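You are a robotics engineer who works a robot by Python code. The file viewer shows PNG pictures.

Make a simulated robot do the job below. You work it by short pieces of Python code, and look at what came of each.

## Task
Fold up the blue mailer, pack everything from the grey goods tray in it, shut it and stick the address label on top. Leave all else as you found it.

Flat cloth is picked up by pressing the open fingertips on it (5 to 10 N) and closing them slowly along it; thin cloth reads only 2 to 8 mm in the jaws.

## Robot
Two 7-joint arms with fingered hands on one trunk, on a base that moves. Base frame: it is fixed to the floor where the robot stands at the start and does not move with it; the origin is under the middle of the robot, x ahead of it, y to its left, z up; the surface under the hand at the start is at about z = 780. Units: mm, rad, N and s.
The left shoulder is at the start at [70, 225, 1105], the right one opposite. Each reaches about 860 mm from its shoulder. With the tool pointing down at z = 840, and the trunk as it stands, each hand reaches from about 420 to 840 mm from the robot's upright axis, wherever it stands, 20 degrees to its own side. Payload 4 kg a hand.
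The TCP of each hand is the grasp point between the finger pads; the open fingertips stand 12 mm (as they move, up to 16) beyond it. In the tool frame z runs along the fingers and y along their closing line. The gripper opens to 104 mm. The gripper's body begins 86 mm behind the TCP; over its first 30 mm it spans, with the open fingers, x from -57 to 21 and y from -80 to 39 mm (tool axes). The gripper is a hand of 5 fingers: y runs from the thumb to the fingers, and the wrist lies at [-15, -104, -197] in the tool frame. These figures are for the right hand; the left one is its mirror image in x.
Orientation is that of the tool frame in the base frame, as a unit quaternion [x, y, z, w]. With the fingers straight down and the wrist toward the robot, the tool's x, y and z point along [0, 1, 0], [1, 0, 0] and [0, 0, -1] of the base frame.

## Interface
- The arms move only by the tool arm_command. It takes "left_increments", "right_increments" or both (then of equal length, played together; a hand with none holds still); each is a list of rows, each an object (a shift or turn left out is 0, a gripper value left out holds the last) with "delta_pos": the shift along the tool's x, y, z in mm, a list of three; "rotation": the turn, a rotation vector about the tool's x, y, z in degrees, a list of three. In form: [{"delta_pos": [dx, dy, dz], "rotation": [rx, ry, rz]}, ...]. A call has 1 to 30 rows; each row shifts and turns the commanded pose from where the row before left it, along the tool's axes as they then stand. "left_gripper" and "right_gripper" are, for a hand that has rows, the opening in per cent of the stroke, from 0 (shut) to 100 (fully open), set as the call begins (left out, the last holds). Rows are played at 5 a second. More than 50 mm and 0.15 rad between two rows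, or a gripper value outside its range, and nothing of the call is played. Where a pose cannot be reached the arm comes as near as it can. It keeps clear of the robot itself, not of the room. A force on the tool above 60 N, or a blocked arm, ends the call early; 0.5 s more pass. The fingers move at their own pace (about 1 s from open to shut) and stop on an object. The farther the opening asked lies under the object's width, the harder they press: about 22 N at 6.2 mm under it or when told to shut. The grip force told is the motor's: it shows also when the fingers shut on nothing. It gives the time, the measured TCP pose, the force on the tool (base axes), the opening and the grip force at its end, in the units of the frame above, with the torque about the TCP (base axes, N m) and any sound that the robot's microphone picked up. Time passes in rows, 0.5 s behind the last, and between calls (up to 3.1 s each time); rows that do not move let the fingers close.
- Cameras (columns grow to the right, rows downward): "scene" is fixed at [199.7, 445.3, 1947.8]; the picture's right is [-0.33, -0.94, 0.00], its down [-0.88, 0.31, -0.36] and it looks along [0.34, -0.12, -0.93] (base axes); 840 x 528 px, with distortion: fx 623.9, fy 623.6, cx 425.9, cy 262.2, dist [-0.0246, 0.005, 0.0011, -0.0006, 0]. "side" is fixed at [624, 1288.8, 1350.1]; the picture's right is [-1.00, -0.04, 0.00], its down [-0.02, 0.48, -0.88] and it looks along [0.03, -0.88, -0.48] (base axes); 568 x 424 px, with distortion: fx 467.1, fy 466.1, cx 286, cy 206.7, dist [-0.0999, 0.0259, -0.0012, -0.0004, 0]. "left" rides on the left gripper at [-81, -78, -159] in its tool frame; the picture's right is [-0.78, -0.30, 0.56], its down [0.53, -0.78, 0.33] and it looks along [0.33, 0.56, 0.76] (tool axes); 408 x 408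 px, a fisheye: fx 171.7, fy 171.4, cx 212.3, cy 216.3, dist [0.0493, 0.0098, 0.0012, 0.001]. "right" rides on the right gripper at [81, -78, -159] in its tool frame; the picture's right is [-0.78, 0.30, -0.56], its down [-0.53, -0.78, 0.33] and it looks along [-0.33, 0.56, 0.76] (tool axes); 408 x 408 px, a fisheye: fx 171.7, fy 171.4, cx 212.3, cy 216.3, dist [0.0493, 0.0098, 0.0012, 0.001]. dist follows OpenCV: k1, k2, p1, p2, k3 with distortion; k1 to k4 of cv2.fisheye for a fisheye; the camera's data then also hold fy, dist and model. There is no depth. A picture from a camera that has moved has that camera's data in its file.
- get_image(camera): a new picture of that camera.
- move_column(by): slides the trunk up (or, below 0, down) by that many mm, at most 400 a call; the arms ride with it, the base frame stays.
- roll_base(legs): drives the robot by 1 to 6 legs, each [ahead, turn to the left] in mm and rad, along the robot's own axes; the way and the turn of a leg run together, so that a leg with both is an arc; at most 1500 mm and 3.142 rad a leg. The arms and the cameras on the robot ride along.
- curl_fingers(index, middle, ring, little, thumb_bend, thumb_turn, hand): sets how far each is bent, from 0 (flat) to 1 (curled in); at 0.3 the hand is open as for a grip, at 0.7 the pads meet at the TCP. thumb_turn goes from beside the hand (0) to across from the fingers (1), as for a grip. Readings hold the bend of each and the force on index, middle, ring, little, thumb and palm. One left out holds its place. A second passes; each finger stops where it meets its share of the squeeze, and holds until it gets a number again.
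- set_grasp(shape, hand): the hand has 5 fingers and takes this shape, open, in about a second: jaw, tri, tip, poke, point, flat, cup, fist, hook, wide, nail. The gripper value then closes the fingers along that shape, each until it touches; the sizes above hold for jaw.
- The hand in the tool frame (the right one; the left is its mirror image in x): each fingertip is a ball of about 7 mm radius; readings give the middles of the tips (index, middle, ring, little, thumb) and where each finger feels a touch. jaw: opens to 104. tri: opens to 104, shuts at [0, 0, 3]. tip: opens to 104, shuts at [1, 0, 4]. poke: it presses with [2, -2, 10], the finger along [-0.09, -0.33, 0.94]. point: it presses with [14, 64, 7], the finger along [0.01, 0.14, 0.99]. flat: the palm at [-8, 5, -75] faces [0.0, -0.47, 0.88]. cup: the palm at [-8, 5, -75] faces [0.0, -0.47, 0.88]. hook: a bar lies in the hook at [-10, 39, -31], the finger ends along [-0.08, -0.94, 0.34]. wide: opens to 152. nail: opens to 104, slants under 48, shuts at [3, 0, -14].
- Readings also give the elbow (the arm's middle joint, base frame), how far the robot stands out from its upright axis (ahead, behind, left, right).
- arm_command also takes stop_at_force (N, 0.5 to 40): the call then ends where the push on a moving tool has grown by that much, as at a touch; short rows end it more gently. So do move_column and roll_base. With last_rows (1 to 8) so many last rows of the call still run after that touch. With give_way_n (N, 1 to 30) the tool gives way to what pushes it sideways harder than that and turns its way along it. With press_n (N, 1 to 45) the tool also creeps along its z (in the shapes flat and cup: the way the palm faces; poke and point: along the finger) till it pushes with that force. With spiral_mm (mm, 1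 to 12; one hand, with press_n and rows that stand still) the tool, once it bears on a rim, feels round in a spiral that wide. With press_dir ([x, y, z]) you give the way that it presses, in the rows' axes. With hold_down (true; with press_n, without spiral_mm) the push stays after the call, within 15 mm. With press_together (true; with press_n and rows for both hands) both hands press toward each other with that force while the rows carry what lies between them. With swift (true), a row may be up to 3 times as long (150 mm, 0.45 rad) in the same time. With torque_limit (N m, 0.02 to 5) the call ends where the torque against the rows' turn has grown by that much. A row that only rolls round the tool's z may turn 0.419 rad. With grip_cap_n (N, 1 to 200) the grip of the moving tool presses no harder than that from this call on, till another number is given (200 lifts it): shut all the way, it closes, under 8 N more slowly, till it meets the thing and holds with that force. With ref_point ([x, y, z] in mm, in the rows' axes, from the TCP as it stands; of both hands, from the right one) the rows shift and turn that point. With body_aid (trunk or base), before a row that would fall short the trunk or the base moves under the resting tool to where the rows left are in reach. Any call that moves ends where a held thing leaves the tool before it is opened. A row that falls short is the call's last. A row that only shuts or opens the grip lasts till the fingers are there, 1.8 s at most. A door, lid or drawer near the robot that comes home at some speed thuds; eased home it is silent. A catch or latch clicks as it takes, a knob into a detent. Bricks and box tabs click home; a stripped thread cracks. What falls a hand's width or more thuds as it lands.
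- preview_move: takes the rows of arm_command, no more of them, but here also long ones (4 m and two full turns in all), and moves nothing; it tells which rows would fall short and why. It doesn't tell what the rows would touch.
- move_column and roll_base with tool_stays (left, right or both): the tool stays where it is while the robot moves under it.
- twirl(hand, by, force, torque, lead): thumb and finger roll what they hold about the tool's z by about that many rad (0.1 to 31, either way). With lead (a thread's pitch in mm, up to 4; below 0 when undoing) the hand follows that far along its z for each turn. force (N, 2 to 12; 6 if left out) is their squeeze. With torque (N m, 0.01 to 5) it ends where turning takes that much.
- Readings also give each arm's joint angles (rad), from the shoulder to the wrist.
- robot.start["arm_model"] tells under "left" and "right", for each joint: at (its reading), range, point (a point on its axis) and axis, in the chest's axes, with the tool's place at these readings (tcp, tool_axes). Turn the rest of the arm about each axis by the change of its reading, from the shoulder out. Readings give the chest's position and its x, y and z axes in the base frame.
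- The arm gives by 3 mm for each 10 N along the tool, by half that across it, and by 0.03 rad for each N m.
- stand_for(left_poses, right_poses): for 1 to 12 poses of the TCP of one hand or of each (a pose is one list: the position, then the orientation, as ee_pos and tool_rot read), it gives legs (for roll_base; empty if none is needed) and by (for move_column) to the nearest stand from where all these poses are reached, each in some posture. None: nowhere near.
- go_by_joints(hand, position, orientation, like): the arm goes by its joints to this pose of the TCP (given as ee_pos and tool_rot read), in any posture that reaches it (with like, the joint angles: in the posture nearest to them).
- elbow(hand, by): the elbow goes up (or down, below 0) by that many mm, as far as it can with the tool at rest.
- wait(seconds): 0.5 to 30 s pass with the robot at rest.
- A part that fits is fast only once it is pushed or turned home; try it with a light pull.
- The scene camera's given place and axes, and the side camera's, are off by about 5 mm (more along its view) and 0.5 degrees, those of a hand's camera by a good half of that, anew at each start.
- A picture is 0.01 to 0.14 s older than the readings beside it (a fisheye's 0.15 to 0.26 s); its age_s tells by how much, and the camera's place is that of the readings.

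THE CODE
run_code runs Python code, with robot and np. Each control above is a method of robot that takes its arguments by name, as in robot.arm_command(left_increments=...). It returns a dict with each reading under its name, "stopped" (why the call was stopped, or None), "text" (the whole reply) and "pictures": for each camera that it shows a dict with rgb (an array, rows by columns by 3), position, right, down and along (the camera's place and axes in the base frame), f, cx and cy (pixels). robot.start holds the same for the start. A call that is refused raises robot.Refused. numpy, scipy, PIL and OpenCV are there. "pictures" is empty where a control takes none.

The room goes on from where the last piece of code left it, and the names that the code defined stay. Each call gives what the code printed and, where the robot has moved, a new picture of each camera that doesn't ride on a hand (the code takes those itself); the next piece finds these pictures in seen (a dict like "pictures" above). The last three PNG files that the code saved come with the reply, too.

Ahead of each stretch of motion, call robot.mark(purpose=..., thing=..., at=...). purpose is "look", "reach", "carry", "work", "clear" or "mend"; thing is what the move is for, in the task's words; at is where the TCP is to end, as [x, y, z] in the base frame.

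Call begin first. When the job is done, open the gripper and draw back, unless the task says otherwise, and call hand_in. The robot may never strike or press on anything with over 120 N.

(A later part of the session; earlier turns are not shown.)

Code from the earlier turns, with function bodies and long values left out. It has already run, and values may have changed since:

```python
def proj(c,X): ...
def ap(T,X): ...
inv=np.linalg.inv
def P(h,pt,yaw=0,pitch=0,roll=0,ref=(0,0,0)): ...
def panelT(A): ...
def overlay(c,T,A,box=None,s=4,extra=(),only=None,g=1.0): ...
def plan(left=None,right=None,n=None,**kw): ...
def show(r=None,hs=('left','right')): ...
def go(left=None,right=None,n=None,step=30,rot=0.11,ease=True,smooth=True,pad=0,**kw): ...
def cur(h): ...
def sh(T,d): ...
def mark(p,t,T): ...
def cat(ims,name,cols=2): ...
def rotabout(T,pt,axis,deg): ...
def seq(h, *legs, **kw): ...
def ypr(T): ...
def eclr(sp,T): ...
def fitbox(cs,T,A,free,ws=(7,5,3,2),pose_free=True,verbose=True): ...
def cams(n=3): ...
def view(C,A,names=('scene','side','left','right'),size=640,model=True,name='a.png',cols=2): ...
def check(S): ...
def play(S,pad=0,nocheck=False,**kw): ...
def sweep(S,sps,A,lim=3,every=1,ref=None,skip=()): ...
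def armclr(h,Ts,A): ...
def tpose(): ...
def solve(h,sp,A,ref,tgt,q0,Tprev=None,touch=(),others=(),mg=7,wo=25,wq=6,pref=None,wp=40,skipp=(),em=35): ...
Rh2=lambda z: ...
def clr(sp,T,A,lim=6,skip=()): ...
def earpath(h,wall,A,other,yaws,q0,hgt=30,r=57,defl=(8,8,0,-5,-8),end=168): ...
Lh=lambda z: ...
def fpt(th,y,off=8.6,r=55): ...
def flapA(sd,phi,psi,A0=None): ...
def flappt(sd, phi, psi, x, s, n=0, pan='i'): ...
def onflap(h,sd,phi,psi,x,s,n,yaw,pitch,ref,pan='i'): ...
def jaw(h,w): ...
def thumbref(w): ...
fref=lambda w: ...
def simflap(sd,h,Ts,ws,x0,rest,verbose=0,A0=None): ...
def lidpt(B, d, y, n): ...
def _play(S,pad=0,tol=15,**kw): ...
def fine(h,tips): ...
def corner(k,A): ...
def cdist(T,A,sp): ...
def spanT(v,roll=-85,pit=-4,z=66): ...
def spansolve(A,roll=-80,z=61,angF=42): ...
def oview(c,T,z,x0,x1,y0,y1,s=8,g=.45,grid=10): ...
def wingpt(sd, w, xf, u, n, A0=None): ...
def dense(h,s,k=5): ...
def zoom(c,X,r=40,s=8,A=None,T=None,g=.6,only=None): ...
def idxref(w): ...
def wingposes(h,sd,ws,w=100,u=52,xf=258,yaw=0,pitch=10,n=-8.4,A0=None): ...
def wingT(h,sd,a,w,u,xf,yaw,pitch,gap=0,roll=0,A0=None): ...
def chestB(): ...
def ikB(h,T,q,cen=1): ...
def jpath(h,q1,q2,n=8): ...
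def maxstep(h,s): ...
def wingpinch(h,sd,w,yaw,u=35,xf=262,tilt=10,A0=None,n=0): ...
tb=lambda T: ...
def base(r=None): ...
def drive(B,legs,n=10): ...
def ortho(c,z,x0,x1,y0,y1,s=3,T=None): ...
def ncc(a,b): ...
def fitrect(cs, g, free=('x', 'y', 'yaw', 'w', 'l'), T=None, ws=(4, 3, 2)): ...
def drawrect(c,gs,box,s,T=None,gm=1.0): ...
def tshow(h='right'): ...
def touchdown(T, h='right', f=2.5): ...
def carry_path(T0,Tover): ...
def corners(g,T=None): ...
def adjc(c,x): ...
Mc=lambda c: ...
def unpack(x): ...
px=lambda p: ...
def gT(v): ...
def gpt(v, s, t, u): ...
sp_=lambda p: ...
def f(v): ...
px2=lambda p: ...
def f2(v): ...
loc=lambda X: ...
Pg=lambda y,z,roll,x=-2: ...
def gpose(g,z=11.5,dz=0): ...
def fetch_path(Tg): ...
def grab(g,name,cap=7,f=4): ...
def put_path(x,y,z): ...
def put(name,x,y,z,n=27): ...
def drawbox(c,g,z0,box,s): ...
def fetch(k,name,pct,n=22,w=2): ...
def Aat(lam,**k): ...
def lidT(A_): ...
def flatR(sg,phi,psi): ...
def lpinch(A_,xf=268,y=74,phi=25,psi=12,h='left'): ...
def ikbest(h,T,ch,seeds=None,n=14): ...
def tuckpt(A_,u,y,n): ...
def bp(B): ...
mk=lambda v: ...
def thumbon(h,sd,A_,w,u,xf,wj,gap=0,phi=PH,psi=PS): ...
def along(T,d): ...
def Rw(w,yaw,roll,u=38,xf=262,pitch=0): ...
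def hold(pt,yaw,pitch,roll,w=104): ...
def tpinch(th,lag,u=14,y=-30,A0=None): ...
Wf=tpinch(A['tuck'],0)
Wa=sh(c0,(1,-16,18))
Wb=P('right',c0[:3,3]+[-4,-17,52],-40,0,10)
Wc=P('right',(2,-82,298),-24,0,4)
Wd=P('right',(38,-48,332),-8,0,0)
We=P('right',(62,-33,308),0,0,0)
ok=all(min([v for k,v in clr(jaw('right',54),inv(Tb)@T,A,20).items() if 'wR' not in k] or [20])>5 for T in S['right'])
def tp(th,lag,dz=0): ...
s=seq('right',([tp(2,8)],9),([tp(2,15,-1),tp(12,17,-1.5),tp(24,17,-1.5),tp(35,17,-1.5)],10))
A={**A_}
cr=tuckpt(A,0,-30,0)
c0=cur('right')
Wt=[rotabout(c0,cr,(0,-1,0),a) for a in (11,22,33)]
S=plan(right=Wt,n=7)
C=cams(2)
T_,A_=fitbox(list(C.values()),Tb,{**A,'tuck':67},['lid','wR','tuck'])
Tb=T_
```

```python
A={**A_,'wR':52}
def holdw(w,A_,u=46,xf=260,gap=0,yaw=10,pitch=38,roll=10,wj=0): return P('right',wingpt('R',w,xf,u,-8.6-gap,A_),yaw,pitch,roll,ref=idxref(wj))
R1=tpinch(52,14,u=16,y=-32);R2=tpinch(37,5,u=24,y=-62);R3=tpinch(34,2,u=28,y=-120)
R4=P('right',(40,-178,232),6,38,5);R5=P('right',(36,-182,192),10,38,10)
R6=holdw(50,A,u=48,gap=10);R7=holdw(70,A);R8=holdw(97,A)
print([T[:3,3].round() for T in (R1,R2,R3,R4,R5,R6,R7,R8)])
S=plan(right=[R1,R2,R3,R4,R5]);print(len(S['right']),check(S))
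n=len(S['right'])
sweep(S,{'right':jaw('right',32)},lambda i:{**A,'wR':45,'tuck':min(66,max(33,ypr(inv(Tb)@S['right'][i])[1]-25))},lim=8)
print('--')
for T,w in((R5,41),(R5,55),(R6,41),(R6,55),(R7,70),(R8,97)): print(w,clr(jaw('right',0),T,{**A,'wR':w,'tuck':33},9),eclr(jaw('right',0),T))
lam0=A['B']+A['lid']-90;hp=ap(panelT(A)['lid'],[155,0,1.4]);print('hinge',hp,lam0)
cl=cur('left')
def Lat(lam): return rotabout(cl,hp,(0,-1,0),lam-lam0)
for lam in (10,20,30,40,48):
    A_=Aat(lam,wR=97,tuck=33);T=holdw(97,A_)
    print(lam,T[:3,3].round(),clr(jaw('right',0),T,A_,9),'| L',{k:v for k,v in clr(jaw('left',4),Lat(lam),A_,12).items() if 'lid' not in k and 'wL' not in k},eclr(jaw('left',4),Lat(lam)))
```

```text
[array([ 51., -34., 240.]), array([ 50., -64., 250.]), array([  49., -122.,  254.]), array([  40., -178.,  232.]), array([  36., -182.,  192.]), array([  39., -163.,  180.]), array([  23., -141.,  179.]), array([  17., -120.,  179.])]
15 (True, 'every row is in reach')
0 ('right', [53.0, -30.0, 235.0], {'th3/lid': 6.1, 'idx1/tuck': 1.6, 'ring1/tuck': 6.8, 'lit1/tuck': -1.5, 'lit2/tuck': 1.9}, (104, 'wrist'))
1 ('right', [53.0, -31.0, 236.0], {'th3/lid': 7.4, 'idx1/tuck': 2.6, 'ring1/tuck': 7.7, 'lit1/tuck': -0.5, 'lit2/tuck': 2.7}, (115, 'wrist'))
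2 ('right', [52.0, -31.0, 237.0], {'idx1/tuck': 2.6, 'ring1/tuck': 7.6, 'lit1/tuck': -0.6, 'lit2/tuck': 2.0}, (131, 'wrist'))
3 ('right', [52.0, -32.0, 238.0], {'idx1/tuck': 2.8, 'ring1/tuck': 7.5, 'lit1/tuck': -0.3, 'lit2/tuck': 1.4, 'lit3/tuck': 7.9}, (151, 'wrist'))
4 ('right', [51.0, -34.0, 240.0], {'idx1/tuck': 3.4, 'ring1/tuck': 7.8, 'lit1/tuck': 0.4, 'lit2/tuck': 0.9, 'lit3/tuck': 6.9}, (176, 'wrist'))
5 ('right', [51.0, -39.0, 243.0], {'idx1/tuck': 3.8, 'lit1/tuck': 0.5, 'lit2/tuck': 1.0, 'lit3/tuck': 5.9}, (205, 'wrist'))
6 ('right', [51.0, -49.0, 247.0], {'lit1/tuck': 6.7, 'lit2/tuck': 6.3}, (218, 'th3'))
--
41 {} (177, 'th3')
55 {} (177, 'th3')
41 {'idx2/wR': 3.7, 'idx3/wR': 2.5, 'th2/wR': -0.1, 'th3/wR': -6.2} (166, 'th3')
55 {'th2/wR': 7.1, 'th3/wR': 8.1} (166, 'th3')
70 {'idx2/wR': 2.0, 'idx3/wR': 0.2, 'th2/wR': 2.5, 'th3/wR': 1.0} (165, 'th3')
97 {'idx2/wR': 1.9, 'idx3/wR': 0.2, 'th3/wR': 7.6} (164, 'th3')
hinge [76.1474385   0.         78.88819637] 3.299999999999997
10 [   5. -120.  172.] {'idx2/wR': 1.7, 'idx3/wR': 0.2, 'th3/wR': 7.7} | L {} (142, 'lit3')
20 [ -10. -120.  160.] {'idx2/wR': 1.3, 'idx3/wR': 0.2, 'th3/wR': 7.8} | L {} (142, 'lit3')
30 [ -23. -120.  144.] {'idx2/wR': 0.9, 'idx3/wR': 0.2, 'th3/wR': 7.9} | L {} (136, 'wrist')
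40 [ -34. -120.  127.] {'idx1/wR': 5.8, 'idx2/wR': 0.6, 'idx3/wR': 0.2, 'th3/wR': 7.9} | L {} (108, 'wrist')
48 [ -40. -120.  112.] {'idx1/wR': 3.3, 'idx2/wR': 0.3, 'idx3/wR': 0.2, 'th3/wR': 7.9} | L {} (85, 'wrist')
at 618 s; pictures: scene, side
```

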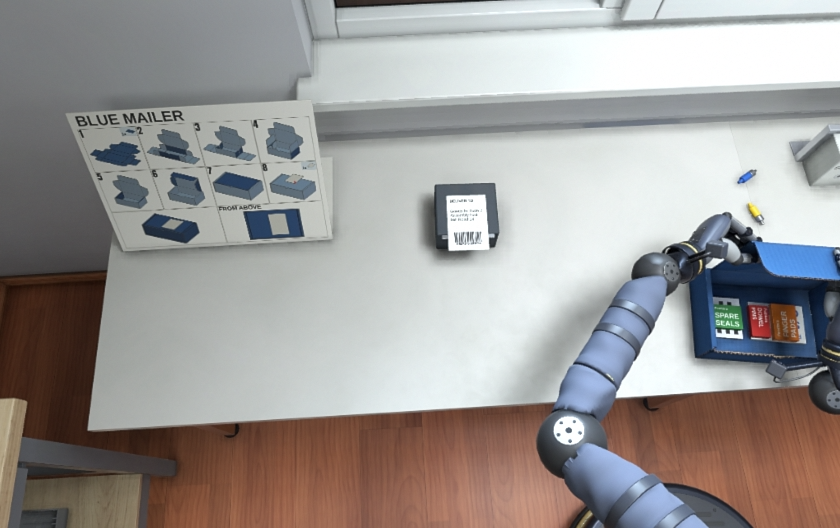

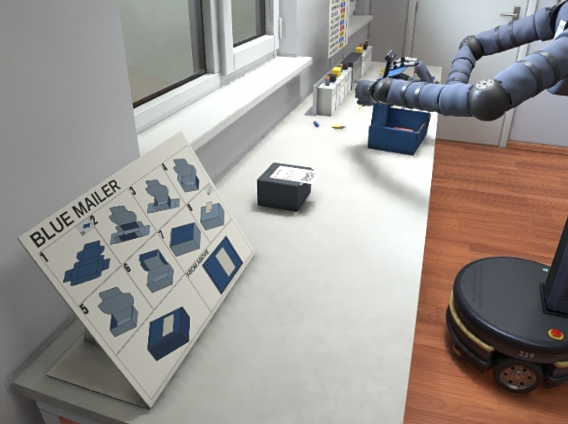

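```python
mark('clear','blue mailer tuck flap',R4)
go(right=[R1,R2,R3,R4],n=12,right_gripper=32);show()
C=cams(2);T_,A_=fitbox(list(C.values()),Tb,{**A,'tuck':35,'wR':52},['lid','wR','tuck']);Tb=T_;view(C,A_,size=700);show()
```

```text
| left_touch: [[-5.4, -4.6, 4.2], [12.6, -4.9, 3.4], [26.4, -5.6, 0.3], -, [0.8, -13.9, 3.1]]
left t 621.5 tcp [ 79.4  75.2 185.1] F [1.2 0.5 4.5] w 0.1 ff [4.5, 7.6, 2.5, 0.1, 13.1, 0.0] err [2.916e+00 1.000e-03]
   idx [ 79.2  70.2 190.2] mid [ 79.3  77.5 172.2] thumb [ 60.8  74.  183. ] q [ 1.01  0.68 -1.23  1.35  2.32 -0.47  0.11]
right t 621.5 tcp [  40.  -177.2  233.7] F [-1.2  0.5  0.5] w 33.9 ff [0.0, 0.0, 0.0, 0.0, 0.0, 0.0] err [1.87  0.003]
   idx [  60.7 -170.1  245.4] mid [  61.9 -187.3  244.1] thumb [  23.1 -177.5  216.2] q [ 1.18  1.07 -1.5   2.24 -0.08 -1.12  1.64]
fit [ 284.3 -261.3  -23.6] {'B': 91.0, 'lid': 1.4, 'wL': 176.0, 'F': 88.0, 'eFL': 90.0, 'eFR': 85.9, 'eBL': 90.0, 'eBR': 93.1, 'oR': 90.0, 'sR': 90.0, 'iR': 91.0, 'oL': 90.0, 'sL': 90.0, 'iL': 91.0, 'wR': 56.7, 'tuck': 33.8} [254, 244, 284, 190] 0.34
left t 621.5 tcp [ 79.4  74.9 185.1] F [1.2 0.5 4.5] w 0.1 ff [4.5, 7.6, 2.5, 0.1, 13.1, 0.0] err [2.916e+00 1.000e-03]
   idx [ 79.1  69.8 190.2] mid [ 79.3  77.2 172.2] thumb [ 60.8  73.7 183. ] q [ 1.01  0.68 -1.23  1.35  2.32 -0.47  0.11]
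right t 621.5 tcp [  39.4 -177.5  233.7] F [-1.2  0.5  0.5] w 33.9 ff [0.0, 0.0, 0.0, 0.0, 0.0, 0.0] err [1.87  0.003]
   idx [  60.1 -170.4  245.4] mid [  61.3 -187.6  244.1] thumb [  22.4 -177.7  216.2] q [ 1.18  1.07 -1.5   2.24 -0.08 -1.12  1.64]
at 622 s; pictures: scene, side, a.png
```

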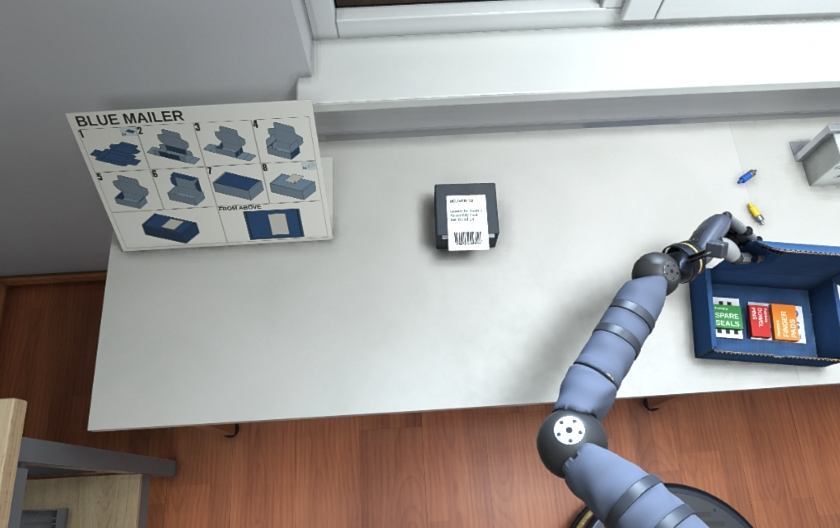

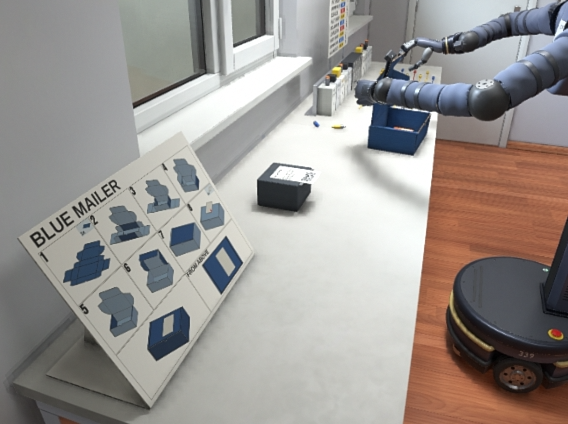

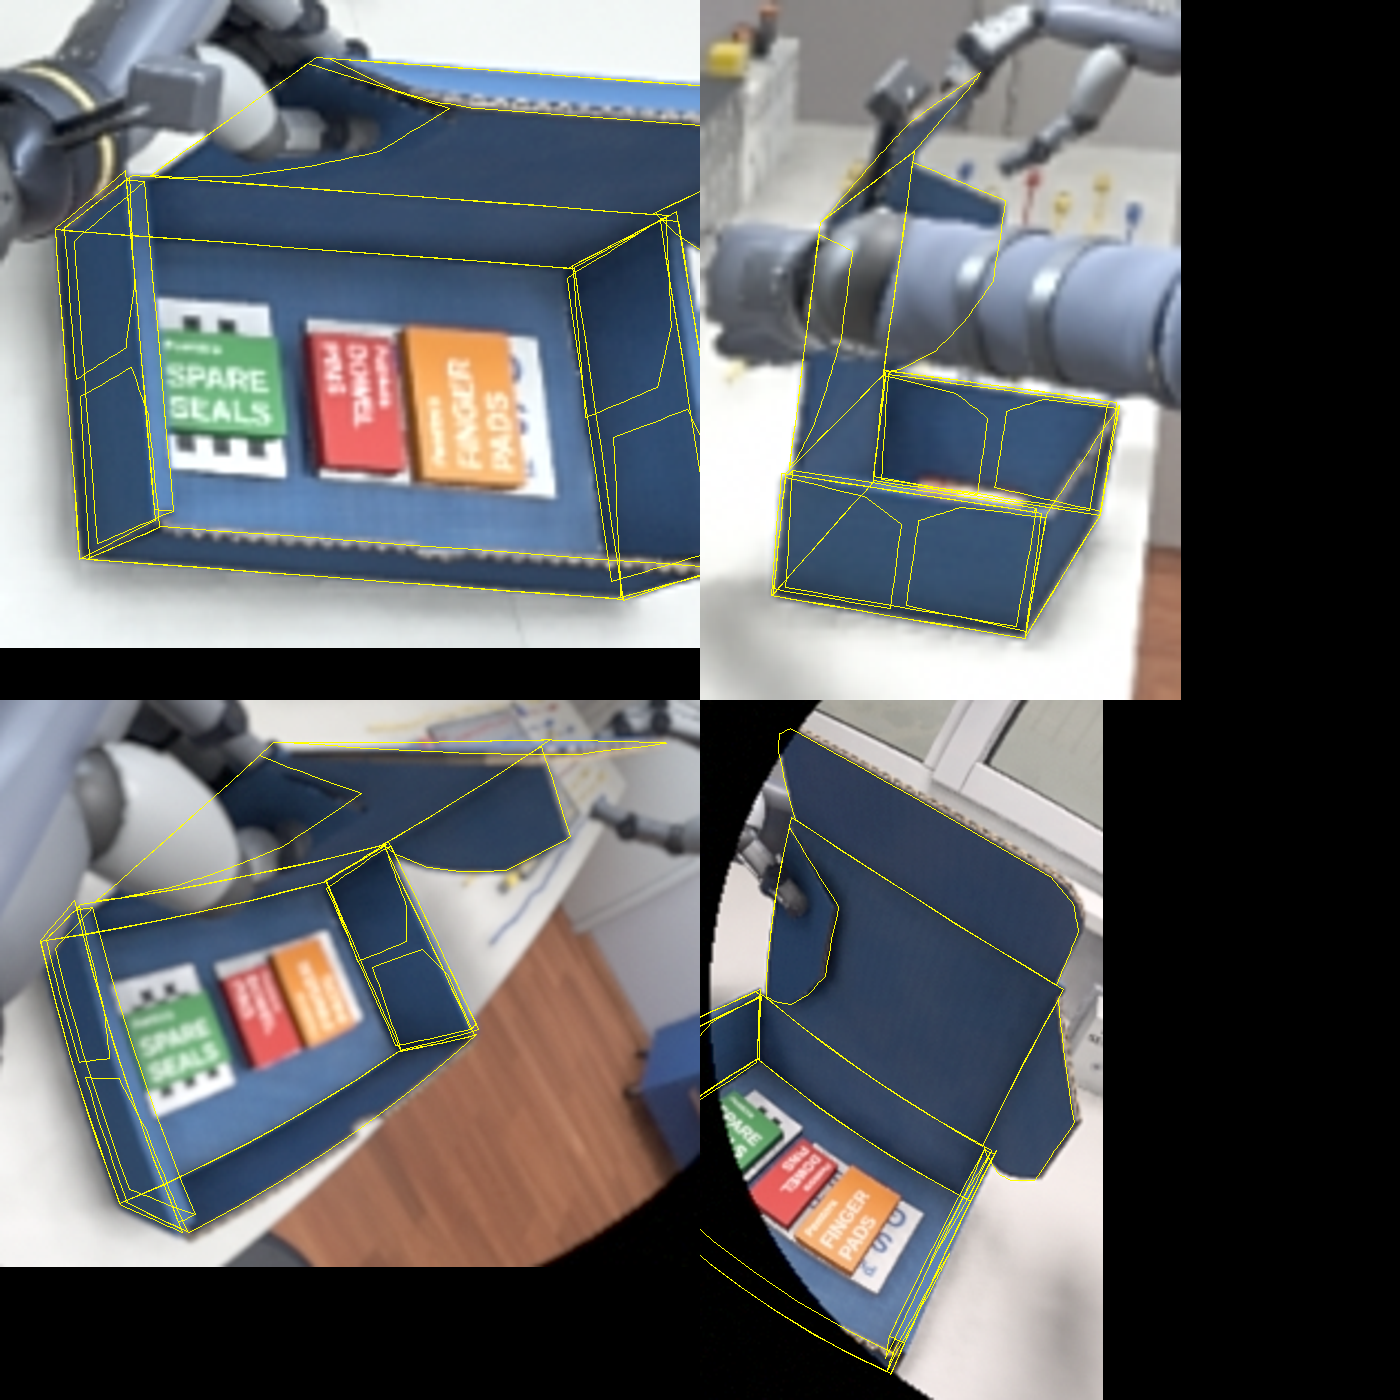

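```python
A={**A_}
R5=P('right',(36,-176,198),10,38,9);R6=holdw(57,A,u=48,gap=10);R7=holdw(76,A);R8=holdw(98,A)
S=plan(right=[R5,R6,R7,R8],n=11);print(check(S))
mark('work','blue mailer right wing',R8)
play(S,right_gripper=0,grip_cap_n=12);show()
C=cams(2);T_,A_=fitbox(list(C.values()),Tb,{**A,'wR':95},['lid','wR','tuck']);Tb=T_;view(C,A_,size=700);show()
```

```text
(True, 'every row is in reach')
  | left_touch: [[-7.3, -6.4, 3.2], [12.8, -4.9, 3.4], [27.2, -4.2, -0.3], -, [0.8, -14.0, 3.5]]
left t 624.2 tcp [ 79.4  74.7 185. ] F [1.5 0.6 3.3] w 0.9 ff [4.9, 7.9, 2.2, 0.0, 14.2, 0.0] err [2.902e+00 1.000e-03]
   idx [ 77.6  69.2 190. ] mid [ 77.6  77.1 172.1] thumb [ 59.7  74.9 183.9] q [ 1.01  0.68 -1.23  1.36  2.32 -0.46  0.12]
right t 624.2 tcp [  18.3 -118.4  181. ] F [ 1.4 -1.4 -0.6] w 0.0 ff [0.1, 0.0, 0.0, 0.1, 0.1, 0.0] err [1.655 0.003]
   idx [  24.6 -111.8  180.4] mid [  24.8 -127.4  179.1] thumb [  17.8 -118.4  178.2] q [ 1.06  0.94 -1.56  2.2  -0.26 -1.13  1.79]
fit [ 284.5 -261.1  -23.5] {'B': 91.0, 'lid': 1.6, 'wL': 176.0, 'F': 88.0, 'eFL': 90.0, 'eFR': 85.9, 'eBL': 90.0, 'eBR': 93.1, 'oR': 90.0, 'sR': 90.0, 'iR': 91.0, 'oL': 90.0, 'sL': 90.0, 'iL': 91.0, 'wR': 99.6, 'tuck': 33.6} [250, 241, 253, 275] 0.38
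left t 624.2 tcp [ 79.5  74.3 185. ] F [1.5 0.5 3.3] w 0.9 ff [4.9, 7.9, 2.2, 0.0, 14.2, 0.0] err [2.902e+00 1.000e-03]
   idx [ 77.6  68.8 190. ] mid [ 77.7  76.7 172.1] thumb [ 59.8  74.5 183.9] q [ 1.01  0.68 -1.23  1.36  2.32 -0.46  0.12]
right t 624.2 tcp [  17.9 -118.7  181. ] F [ 1.4 -1.4 -0.6] w 0.0 ff [0.1, 0.0, 0.0, 0.1, 0.1, 0.0] err [1.655 0.003]
   idx [  24.2 -112.   180.4] mid [  24.4 -127.6  179.1] thumb [  17.4 -118.7  178.2] q [ 1.06  0.94 -1.56  2.2  -0.26 -1.13  1.79]
at 624 s; pictures: scene, side, a.png
```

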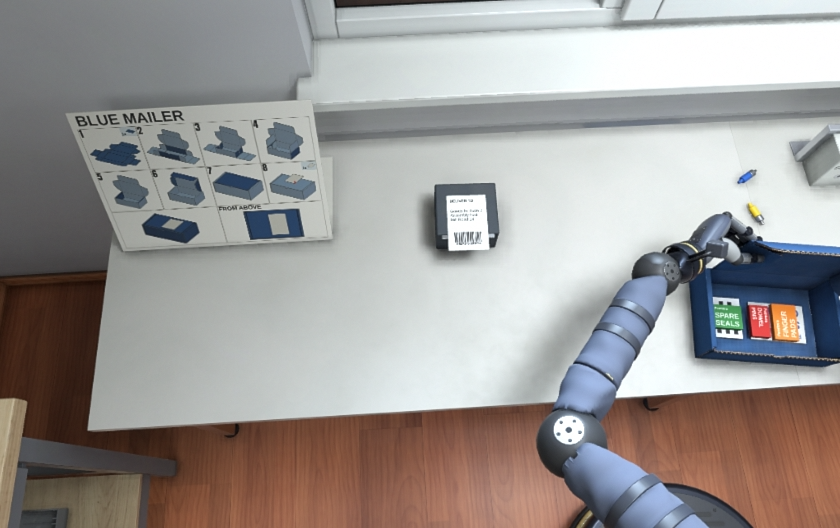

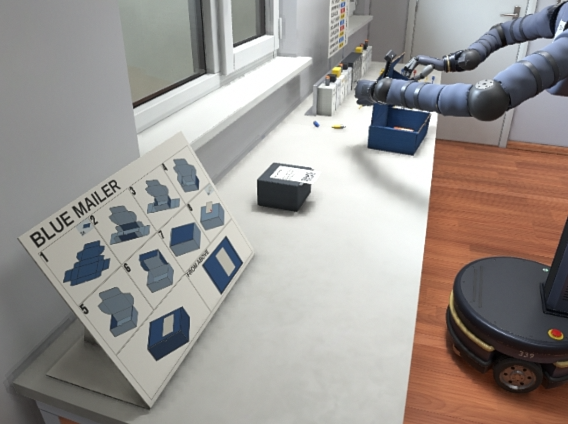

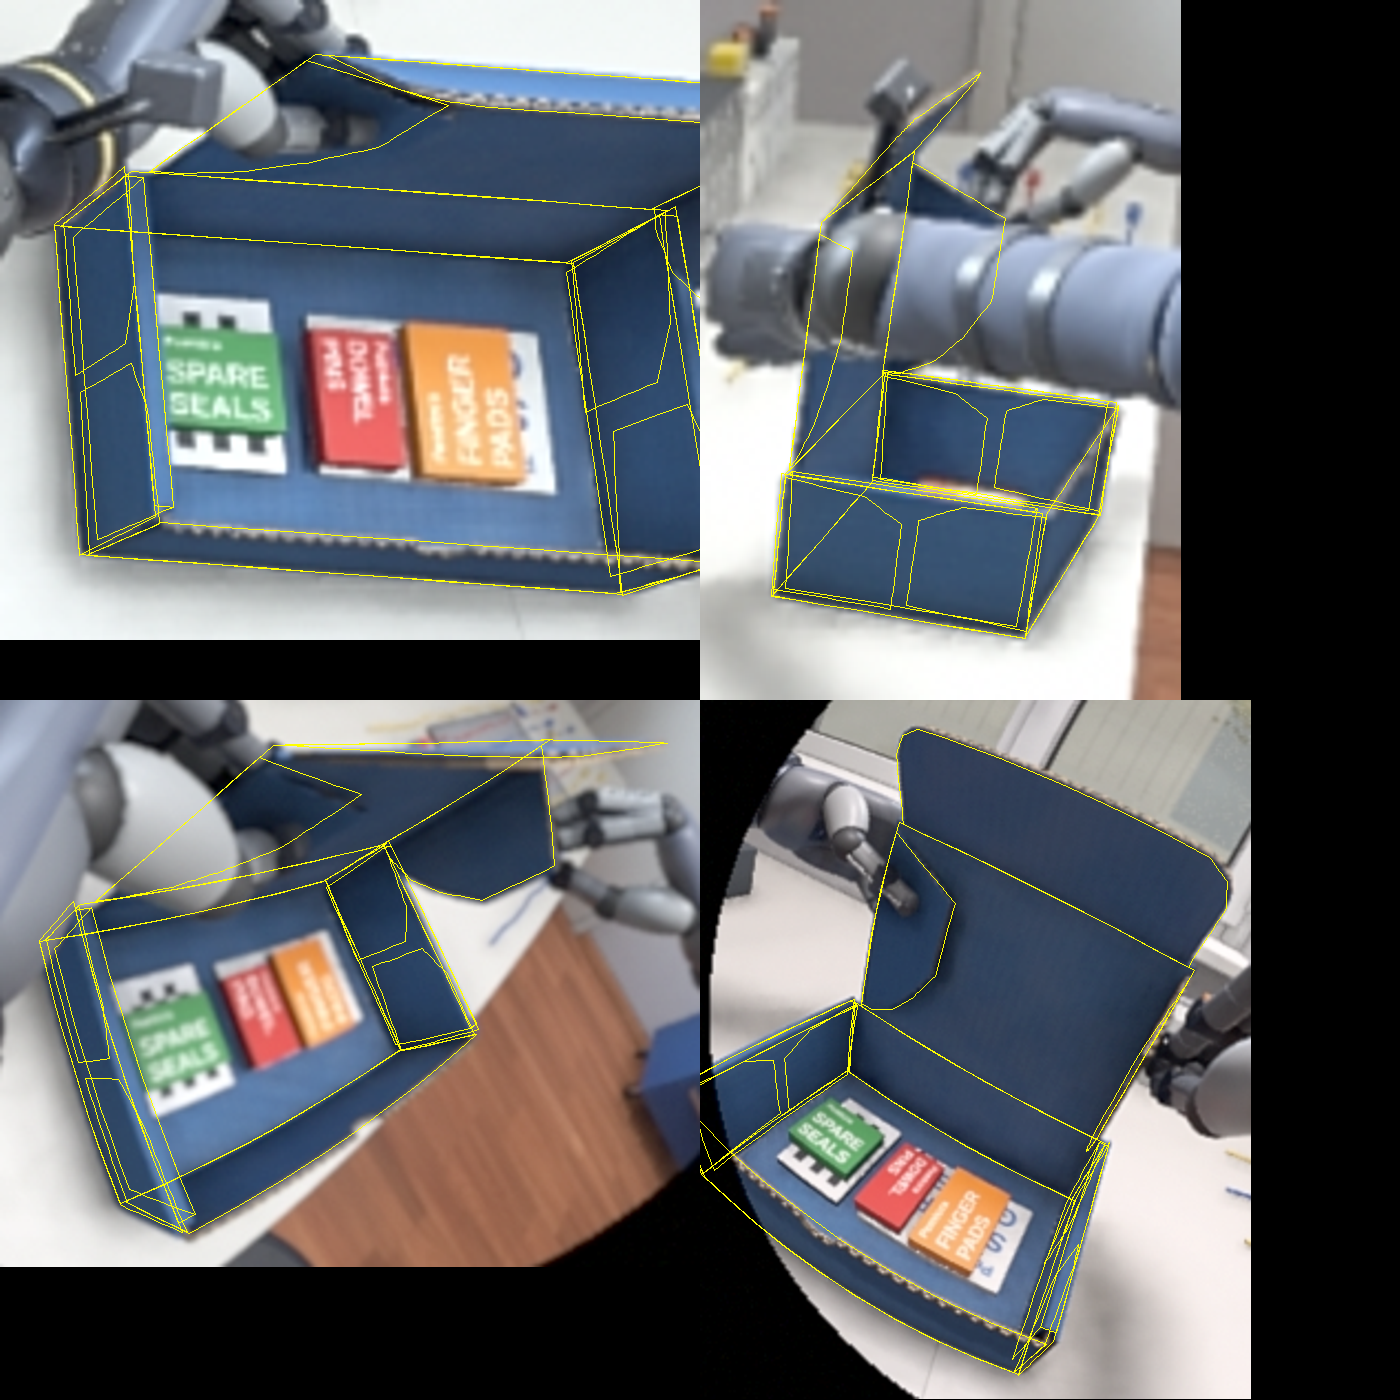

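```python
A={**A_};lam0=A['B']+A['lid']-90;hp=ap(panelT(A)['lid'],[155,0,1.4]);cl=cur('left');print(lam0,hp,cl[:3,3])
def Lat(lam): return rotabout(cl,hp,(0,-1,0),lam-lam0)
def Rat(lam): return holdw(98,Aat(lam),xf=260+lam*0.06,u=46-lam*0.04,pitch=38+lam*0.1)
ls=np.linspace(lam0,30,5)[1:]
S=plan(left=[Lat(l) for l in ls],right=[Rat(l) for l in ls],n=8)
# keep both hands at the same lid angle in every row
u=np.arange(1,9)/8;u=u-0.55*np.sin(2*np.pi*u)/(2*np.pi);ls=lam0+(30-lam0)*u
S={'left':[Tb@Lat(l) for l in ls],'right':[Tb@Rat(l) for l in ls]}
print(check(S),maxstep('left',S['left']),maxstep('right',S['right']),armclr('left',S['left'],Aat(30)))
mark('work','blue mailer lid',Lat(30))
play(S);show()
C=cams(2);T_,A_=fitbox(list(C.values()),Tb,Aat(30),['lid','wR','tuck']);Tb0=Tb.copy();Tb=T_;view(C,A_,size=700);show()
```

```text
2.5999999999999943 [76.1474385   0.         78.88819637] [ 76.81798039  74.83885322 183.94935978]
(True, 'every row is in reach') [9.387 0.089] [1.0067e+01 9.0000e-03] [148, 149, 151, 154, 156, 145, 138, 133]
  | left_touch: [[-7.0, -4.7, 3.7], [12.2, -6.0, 3.7], [27.4, -4.7, -0.2], -, [1.0, -13.5, 3.4]]
left t 626.7 tcp [ 29.3  74.2 173.5] F [0.4 0.8 7.2] w 0.9 ff [5.7, 9.1, 2.1, 0.0, 13.1, 0.0] err [1.548e+00 1.000e-03]
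   idx [ 27.   68.3 178.4] mid [ 33.7  76.6 161.2] thumb [ 14.6  73.3 163.7] q [ 0.56  0.64 -0.78  1.53  2.38 -0.44 -0.59]
right t 626.7 tcp [ -23.2 -119.5  146.6] F [-1.1 -1.6 -0.5] w 0.0 ff [0.0, 0.0, 0.0, 0.0, 0.0, 0.0] err [0.452 0.006]
   idx [ -17.6 -112.5  146.4] mid [ -16.7 -128.5  144.9] thumb [ -23.5 -119.5  143.8] q [ 0.91  0.94 -1.6   2.24 -0.51 -1.21  1.86]
fit [ 284.6 -260.5  -23.3] {'B': 91.0, 'lid': 29.0, 'wL': 176.0, 'F': 88.0, 'eFL': 90.0, 'eFR': 85.9, 'eBL': 90.0, 'eBR': 93.1, 'oR': 90.0, 'sR': 90.0, 'iR': 91.0, 'oL': 90.0, 'sL': 90.0, 'iL': 91.0, 'wR': 87.5, 'tuck': 31.0} [162, 204, 269, 281] 0.37
left t 626.7 tcp [ 29.7  73.5 173.5] F [0.4 0.8 7.2] w 0.9 ff [5.7, 9.1, 2.1, 0.0, 13.1, 0.0] err [1.548e+00 1.000e-03]
   idx [ 27.3  67.6 178.4] mid [ 34.   75.9 161.2] thumb [ 14.9  72.7 163.7] q [ 0.56  0.64 -0.78  1.53  2.38 -0.44 -0.59]
right t 626.7 tcp [ -23.4 -120.1  146.6] F [-1.1 -1.6 -0.5] w 0.0 ff [0.0, 0.0, 0.0, 0.0, 0.0, 0.0] err [0.452 0.006]
   idx [ -17.8 -113.   146.4] mid [ -16.9 -129.1  144.9] thumb [ -23.7 -120.   143.8] q [ 0.91  0.94 -1.6   2.24 -0.51 -1.21  1.86]
at 627 s; pictures: scene, side, a.png
```

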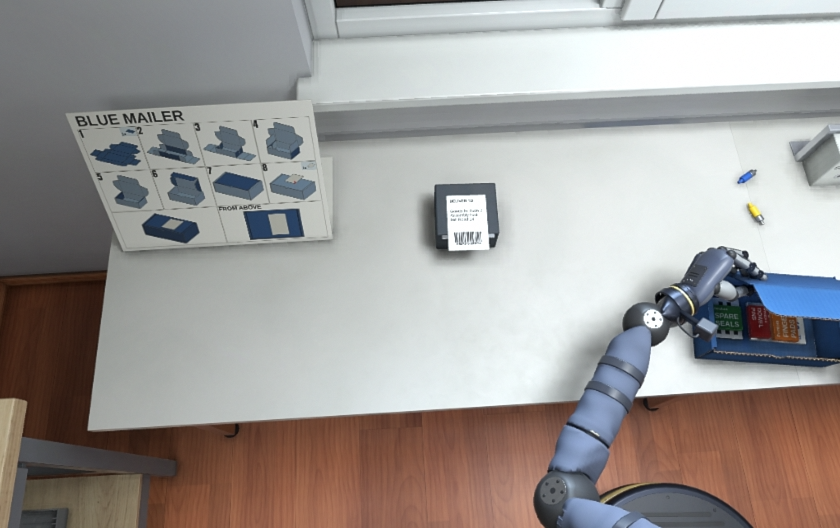

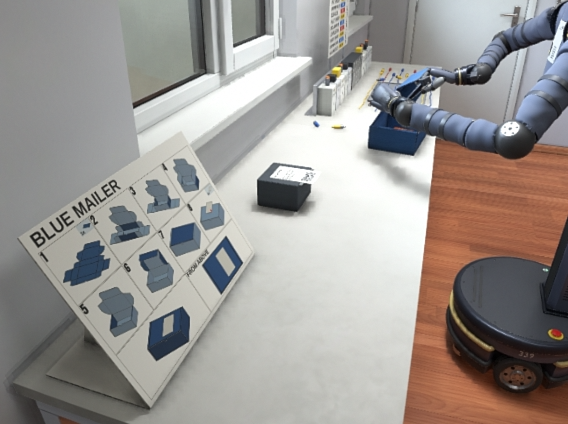

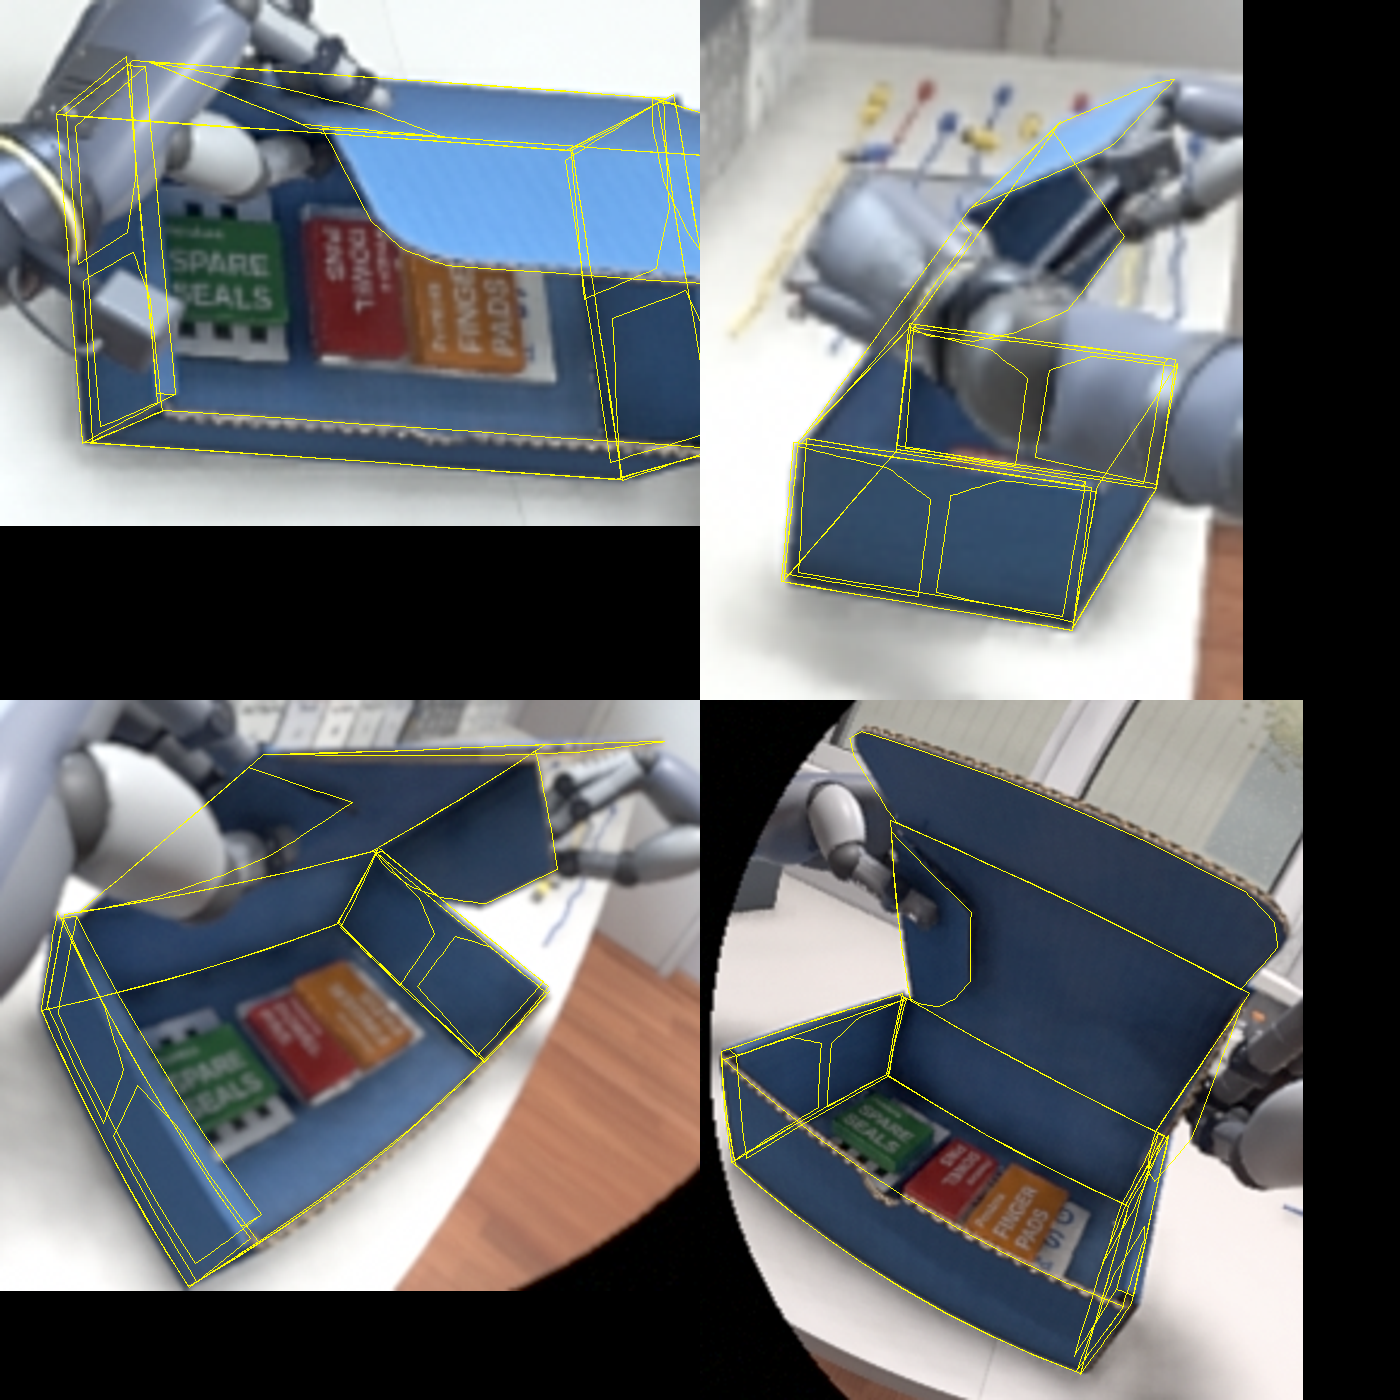

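```python
A_['wR']=98
ims=[]
for k in('right','left'):
    uv=proj(C[k],ap(Tb,[[76,-112,80],[-40,-112,150],[-77,-115,80],[0,-112,200],[30,-112,30]]));lo=uv.min(0)-15;hi=uv.max(0)+15;b=[int(max(lo[0],0)),int(max(lo[1],0)),int(min(hi[0],407)),int(min(hi[1],407))]
    s=800/max(b[2]-b[0],b[3]-b[1])
    ims+=[overlay(C[k],Tb,None,b,s,g=.55),overlay(C[k],Tb,A_,b,s,g=.55)]
cat(ims,'a.png',2)
```

```text
at 627 s; pictures: a.png
```

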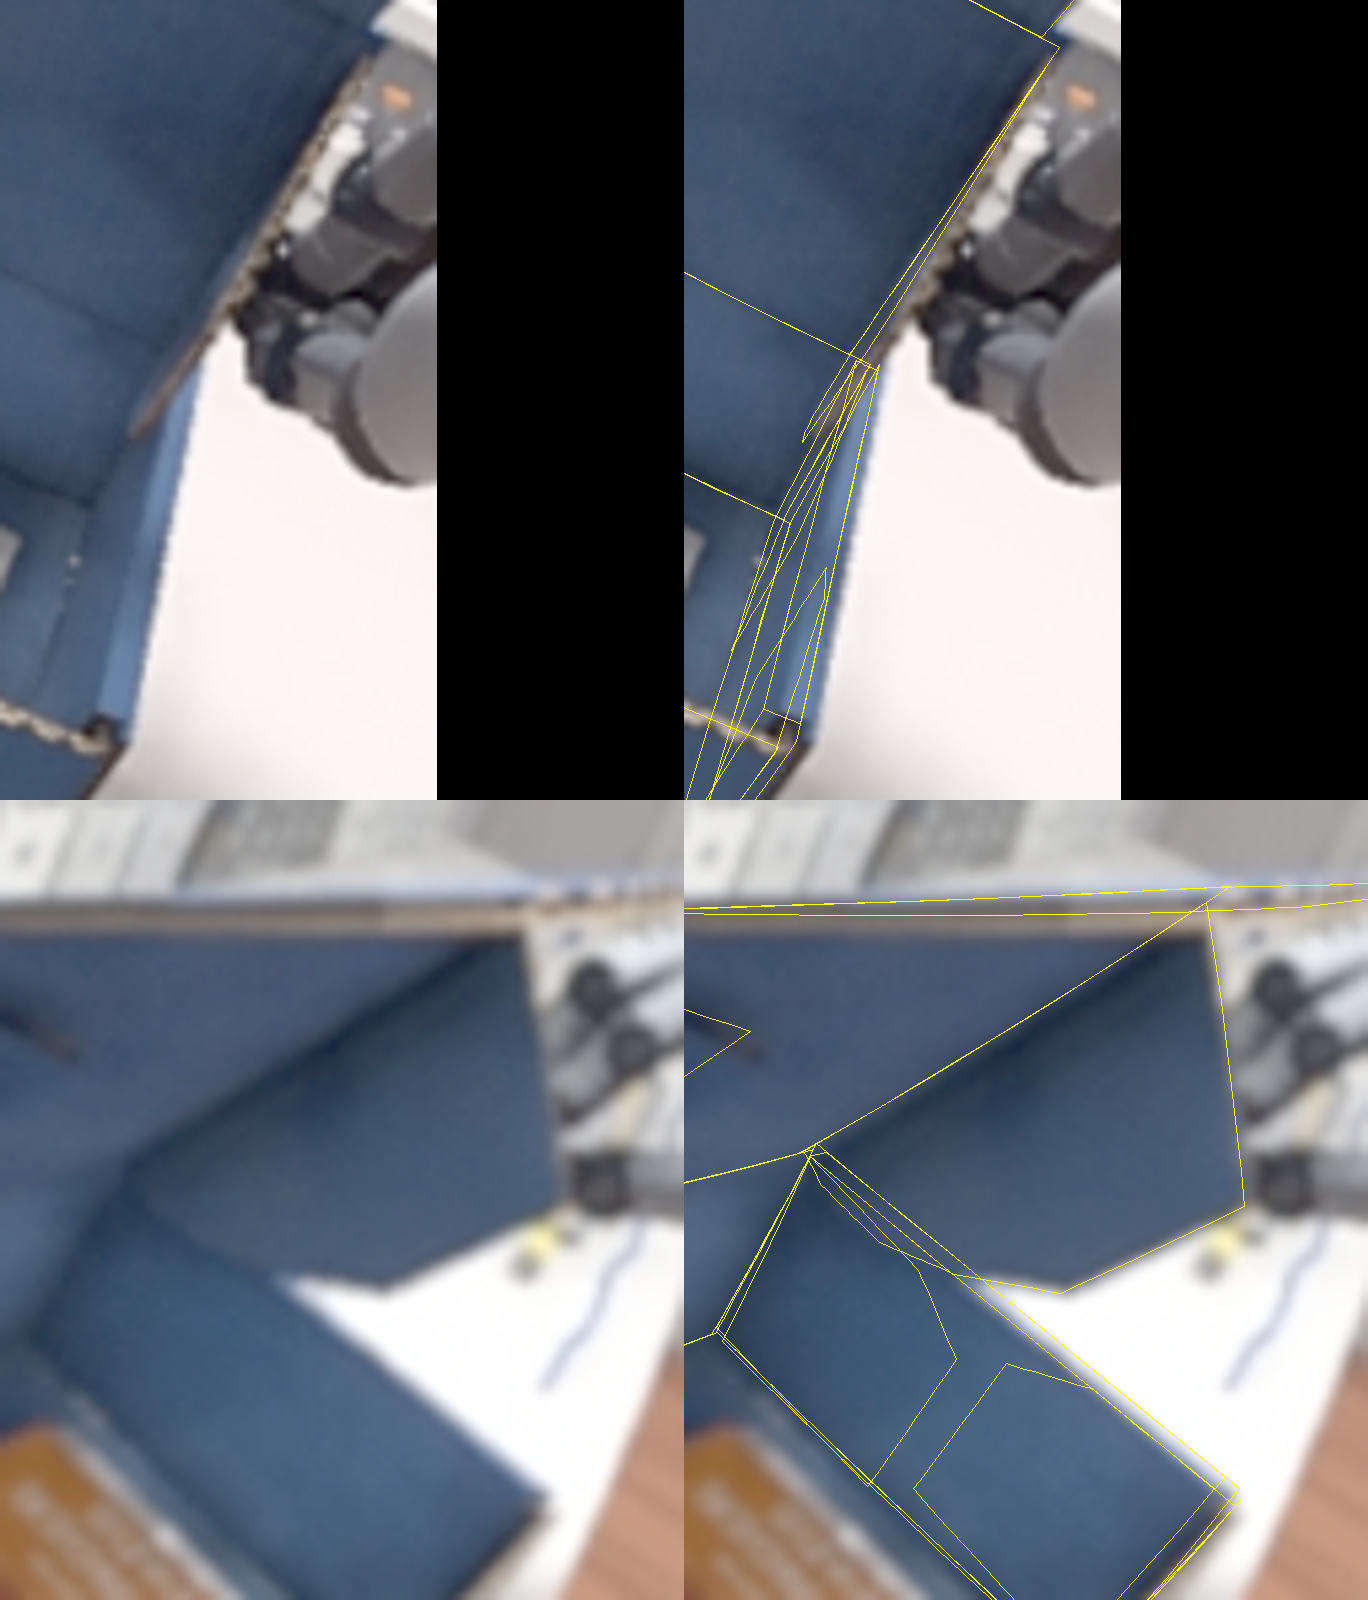

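```python
A={**A_,'tuck':33};lam0=30;cl=cur('left')
def Lat(lam,dr=0): return sh(rotabout(cl,hp,(0,-1,0),lam-lam0),dr*np.array([-np.sin(np.radians(lam)),0,np.cos(np.radians(lam))]))
def Rat(lam): return holdw(99,Aat(lam),xf=260+lam*0.1,u=46-lam*0.08,pitch=38+lam*0.1)
u=np.arange(1,8)/7;u=u-0.55*np.sin(2*np.pi*u)/(2*np.pi);ls=30+20*u
S={'left':[Tb@Lat(l,1.0*(l-30)/20) for l in ls],'right':[Tb@Rat(l) for l in ls]}
print(check(S),armclr('left',S['left'],Aat(50)),clr(jaw('right',0),Rat(50),Aat(50),14),clr(jaw('left',4),Lat(50),Aat(50),14))
mark('work','blue mailer lid',Lat(50))
play(S);show()
C=cams(2);T_,A_=fitbox(list(C.values()),Tb,Aat(50,wR=96),['lid','tuck']);Tb=T_;view(C,A_,size=700);show()
```

```text
(True, 'every row is in reach') [130, 123, 112, 100, 89, 82, 78] {'idx1/lid': 10.5, 'idx2/lid': 11.0, 'idx1/tuck': 9.1, 'idx2/tuck': 13.1, 'idx1/wR': 5.0, 'idx2/wR': -0.3, 'idx3/wR': -0.5, 'th2/wR': 12.9, 'th3/wR': 7.1} {'idx3/lid': 5.7, 'mid3/lid': 5.2, 'ring3/lid': 7.1, 'lit3/lid': 9.2, 'th1/lid': 6.8, 'th2/lid': -0.8, 'th3/lid': -3.2, 'idx3/wL': 8.6, 'mid3/wL': 7.8, 'ring3/wL': 9.1, 'lit3/wL': 9.9, 'th1/wL': 6.8, 'th2/wL': -2.1, 'th3/wL': -5.9}
  | left_touch: [[-6.8, -4.0, 4.2], [8.1, -3.8, 3.9], [27.7, -4.6, 0.3], -, [0.2, -11.7, 2.2]]
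left t 628.6 tcp [ -0.8  72.7 151.4] F [-0.3  1.6  3.2] w 2.6 ff [5.7, 8.1, 1.9, 0.1, 12.6, 0.0] err [1.466 0.005]
   idx [ -4.7  66.9 155.1] mid [  5.7  72.1 144.8] thumb [-11.1  72.7 137.9] q [ 0.3   0.46 -0.46  1.49  2.41 -0.68 -1.12]
right t 628.6 tcp [ -43.  -118.4  114.8] F [-0.6 -1.1  0.1] w 0.0 ff [0.1, 0.0, 0.0, 0.1, 0.0, 0.1] err [1.374 0.005]
   idx [ -37.4 -111.4  114.9] mid [ -36.5 -127.4  113.3] thumb [ -43.3 -118.4  112. ] q [ 0.81  0.92 -1.65  2.2  -0.7  -1.24  1.95]
fit [ 284.1 -260.2  -23.3] {'B': 91.0, 'lid': 47.9, 'wL': 176.0, 'F': 88.0, 'eFL': 90.0, 'eFR': 85.9, 'eBL': 90.0, 'eBR': 93.1, 'oR': 90.0, 'sR': 90.0, 'iR': 91.0, 'oL': 90.0, 'sL': 90.0, 'iL': 91.0, 'wR': 96.0, 'tuck': 32.5} [145, 194, 229, 323] 0.27
left t 628.6 tcp [ -0.2  72.6 151.4] F [-0.3  1.6  3.2] w 2.6 ff [5.7, 8.1, 1.9, 0.1, 12.6, 0.0] err [1.466 0.005]
   idx [ -4.1  66.8 155.1] mid [  6.3  72.  144.8] thumb [-10.5  72.5 137.9] q [ 0.3   0.46 -0.46  1.49  2.41 -0.68 -1.12]
right t 628.6 tcp [ -42.5 -118.5  114.8] F [-0.6 -1.1  0.1] w 0.0 ff [0.1, 0.0, 0.0, 0.1, 0.0, 0.1] err [1.374 0.005]
   idx [ -36.9 -111.5  114.9] mid [ -36.  -127.5  113.3] thumb [ -42.7 -118.5  112. ] q [ 0.81  0.92 -1.65  2.2  -0.7  -1.24  1.95]
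at 629 s; pictures: scene, side, a.png
```

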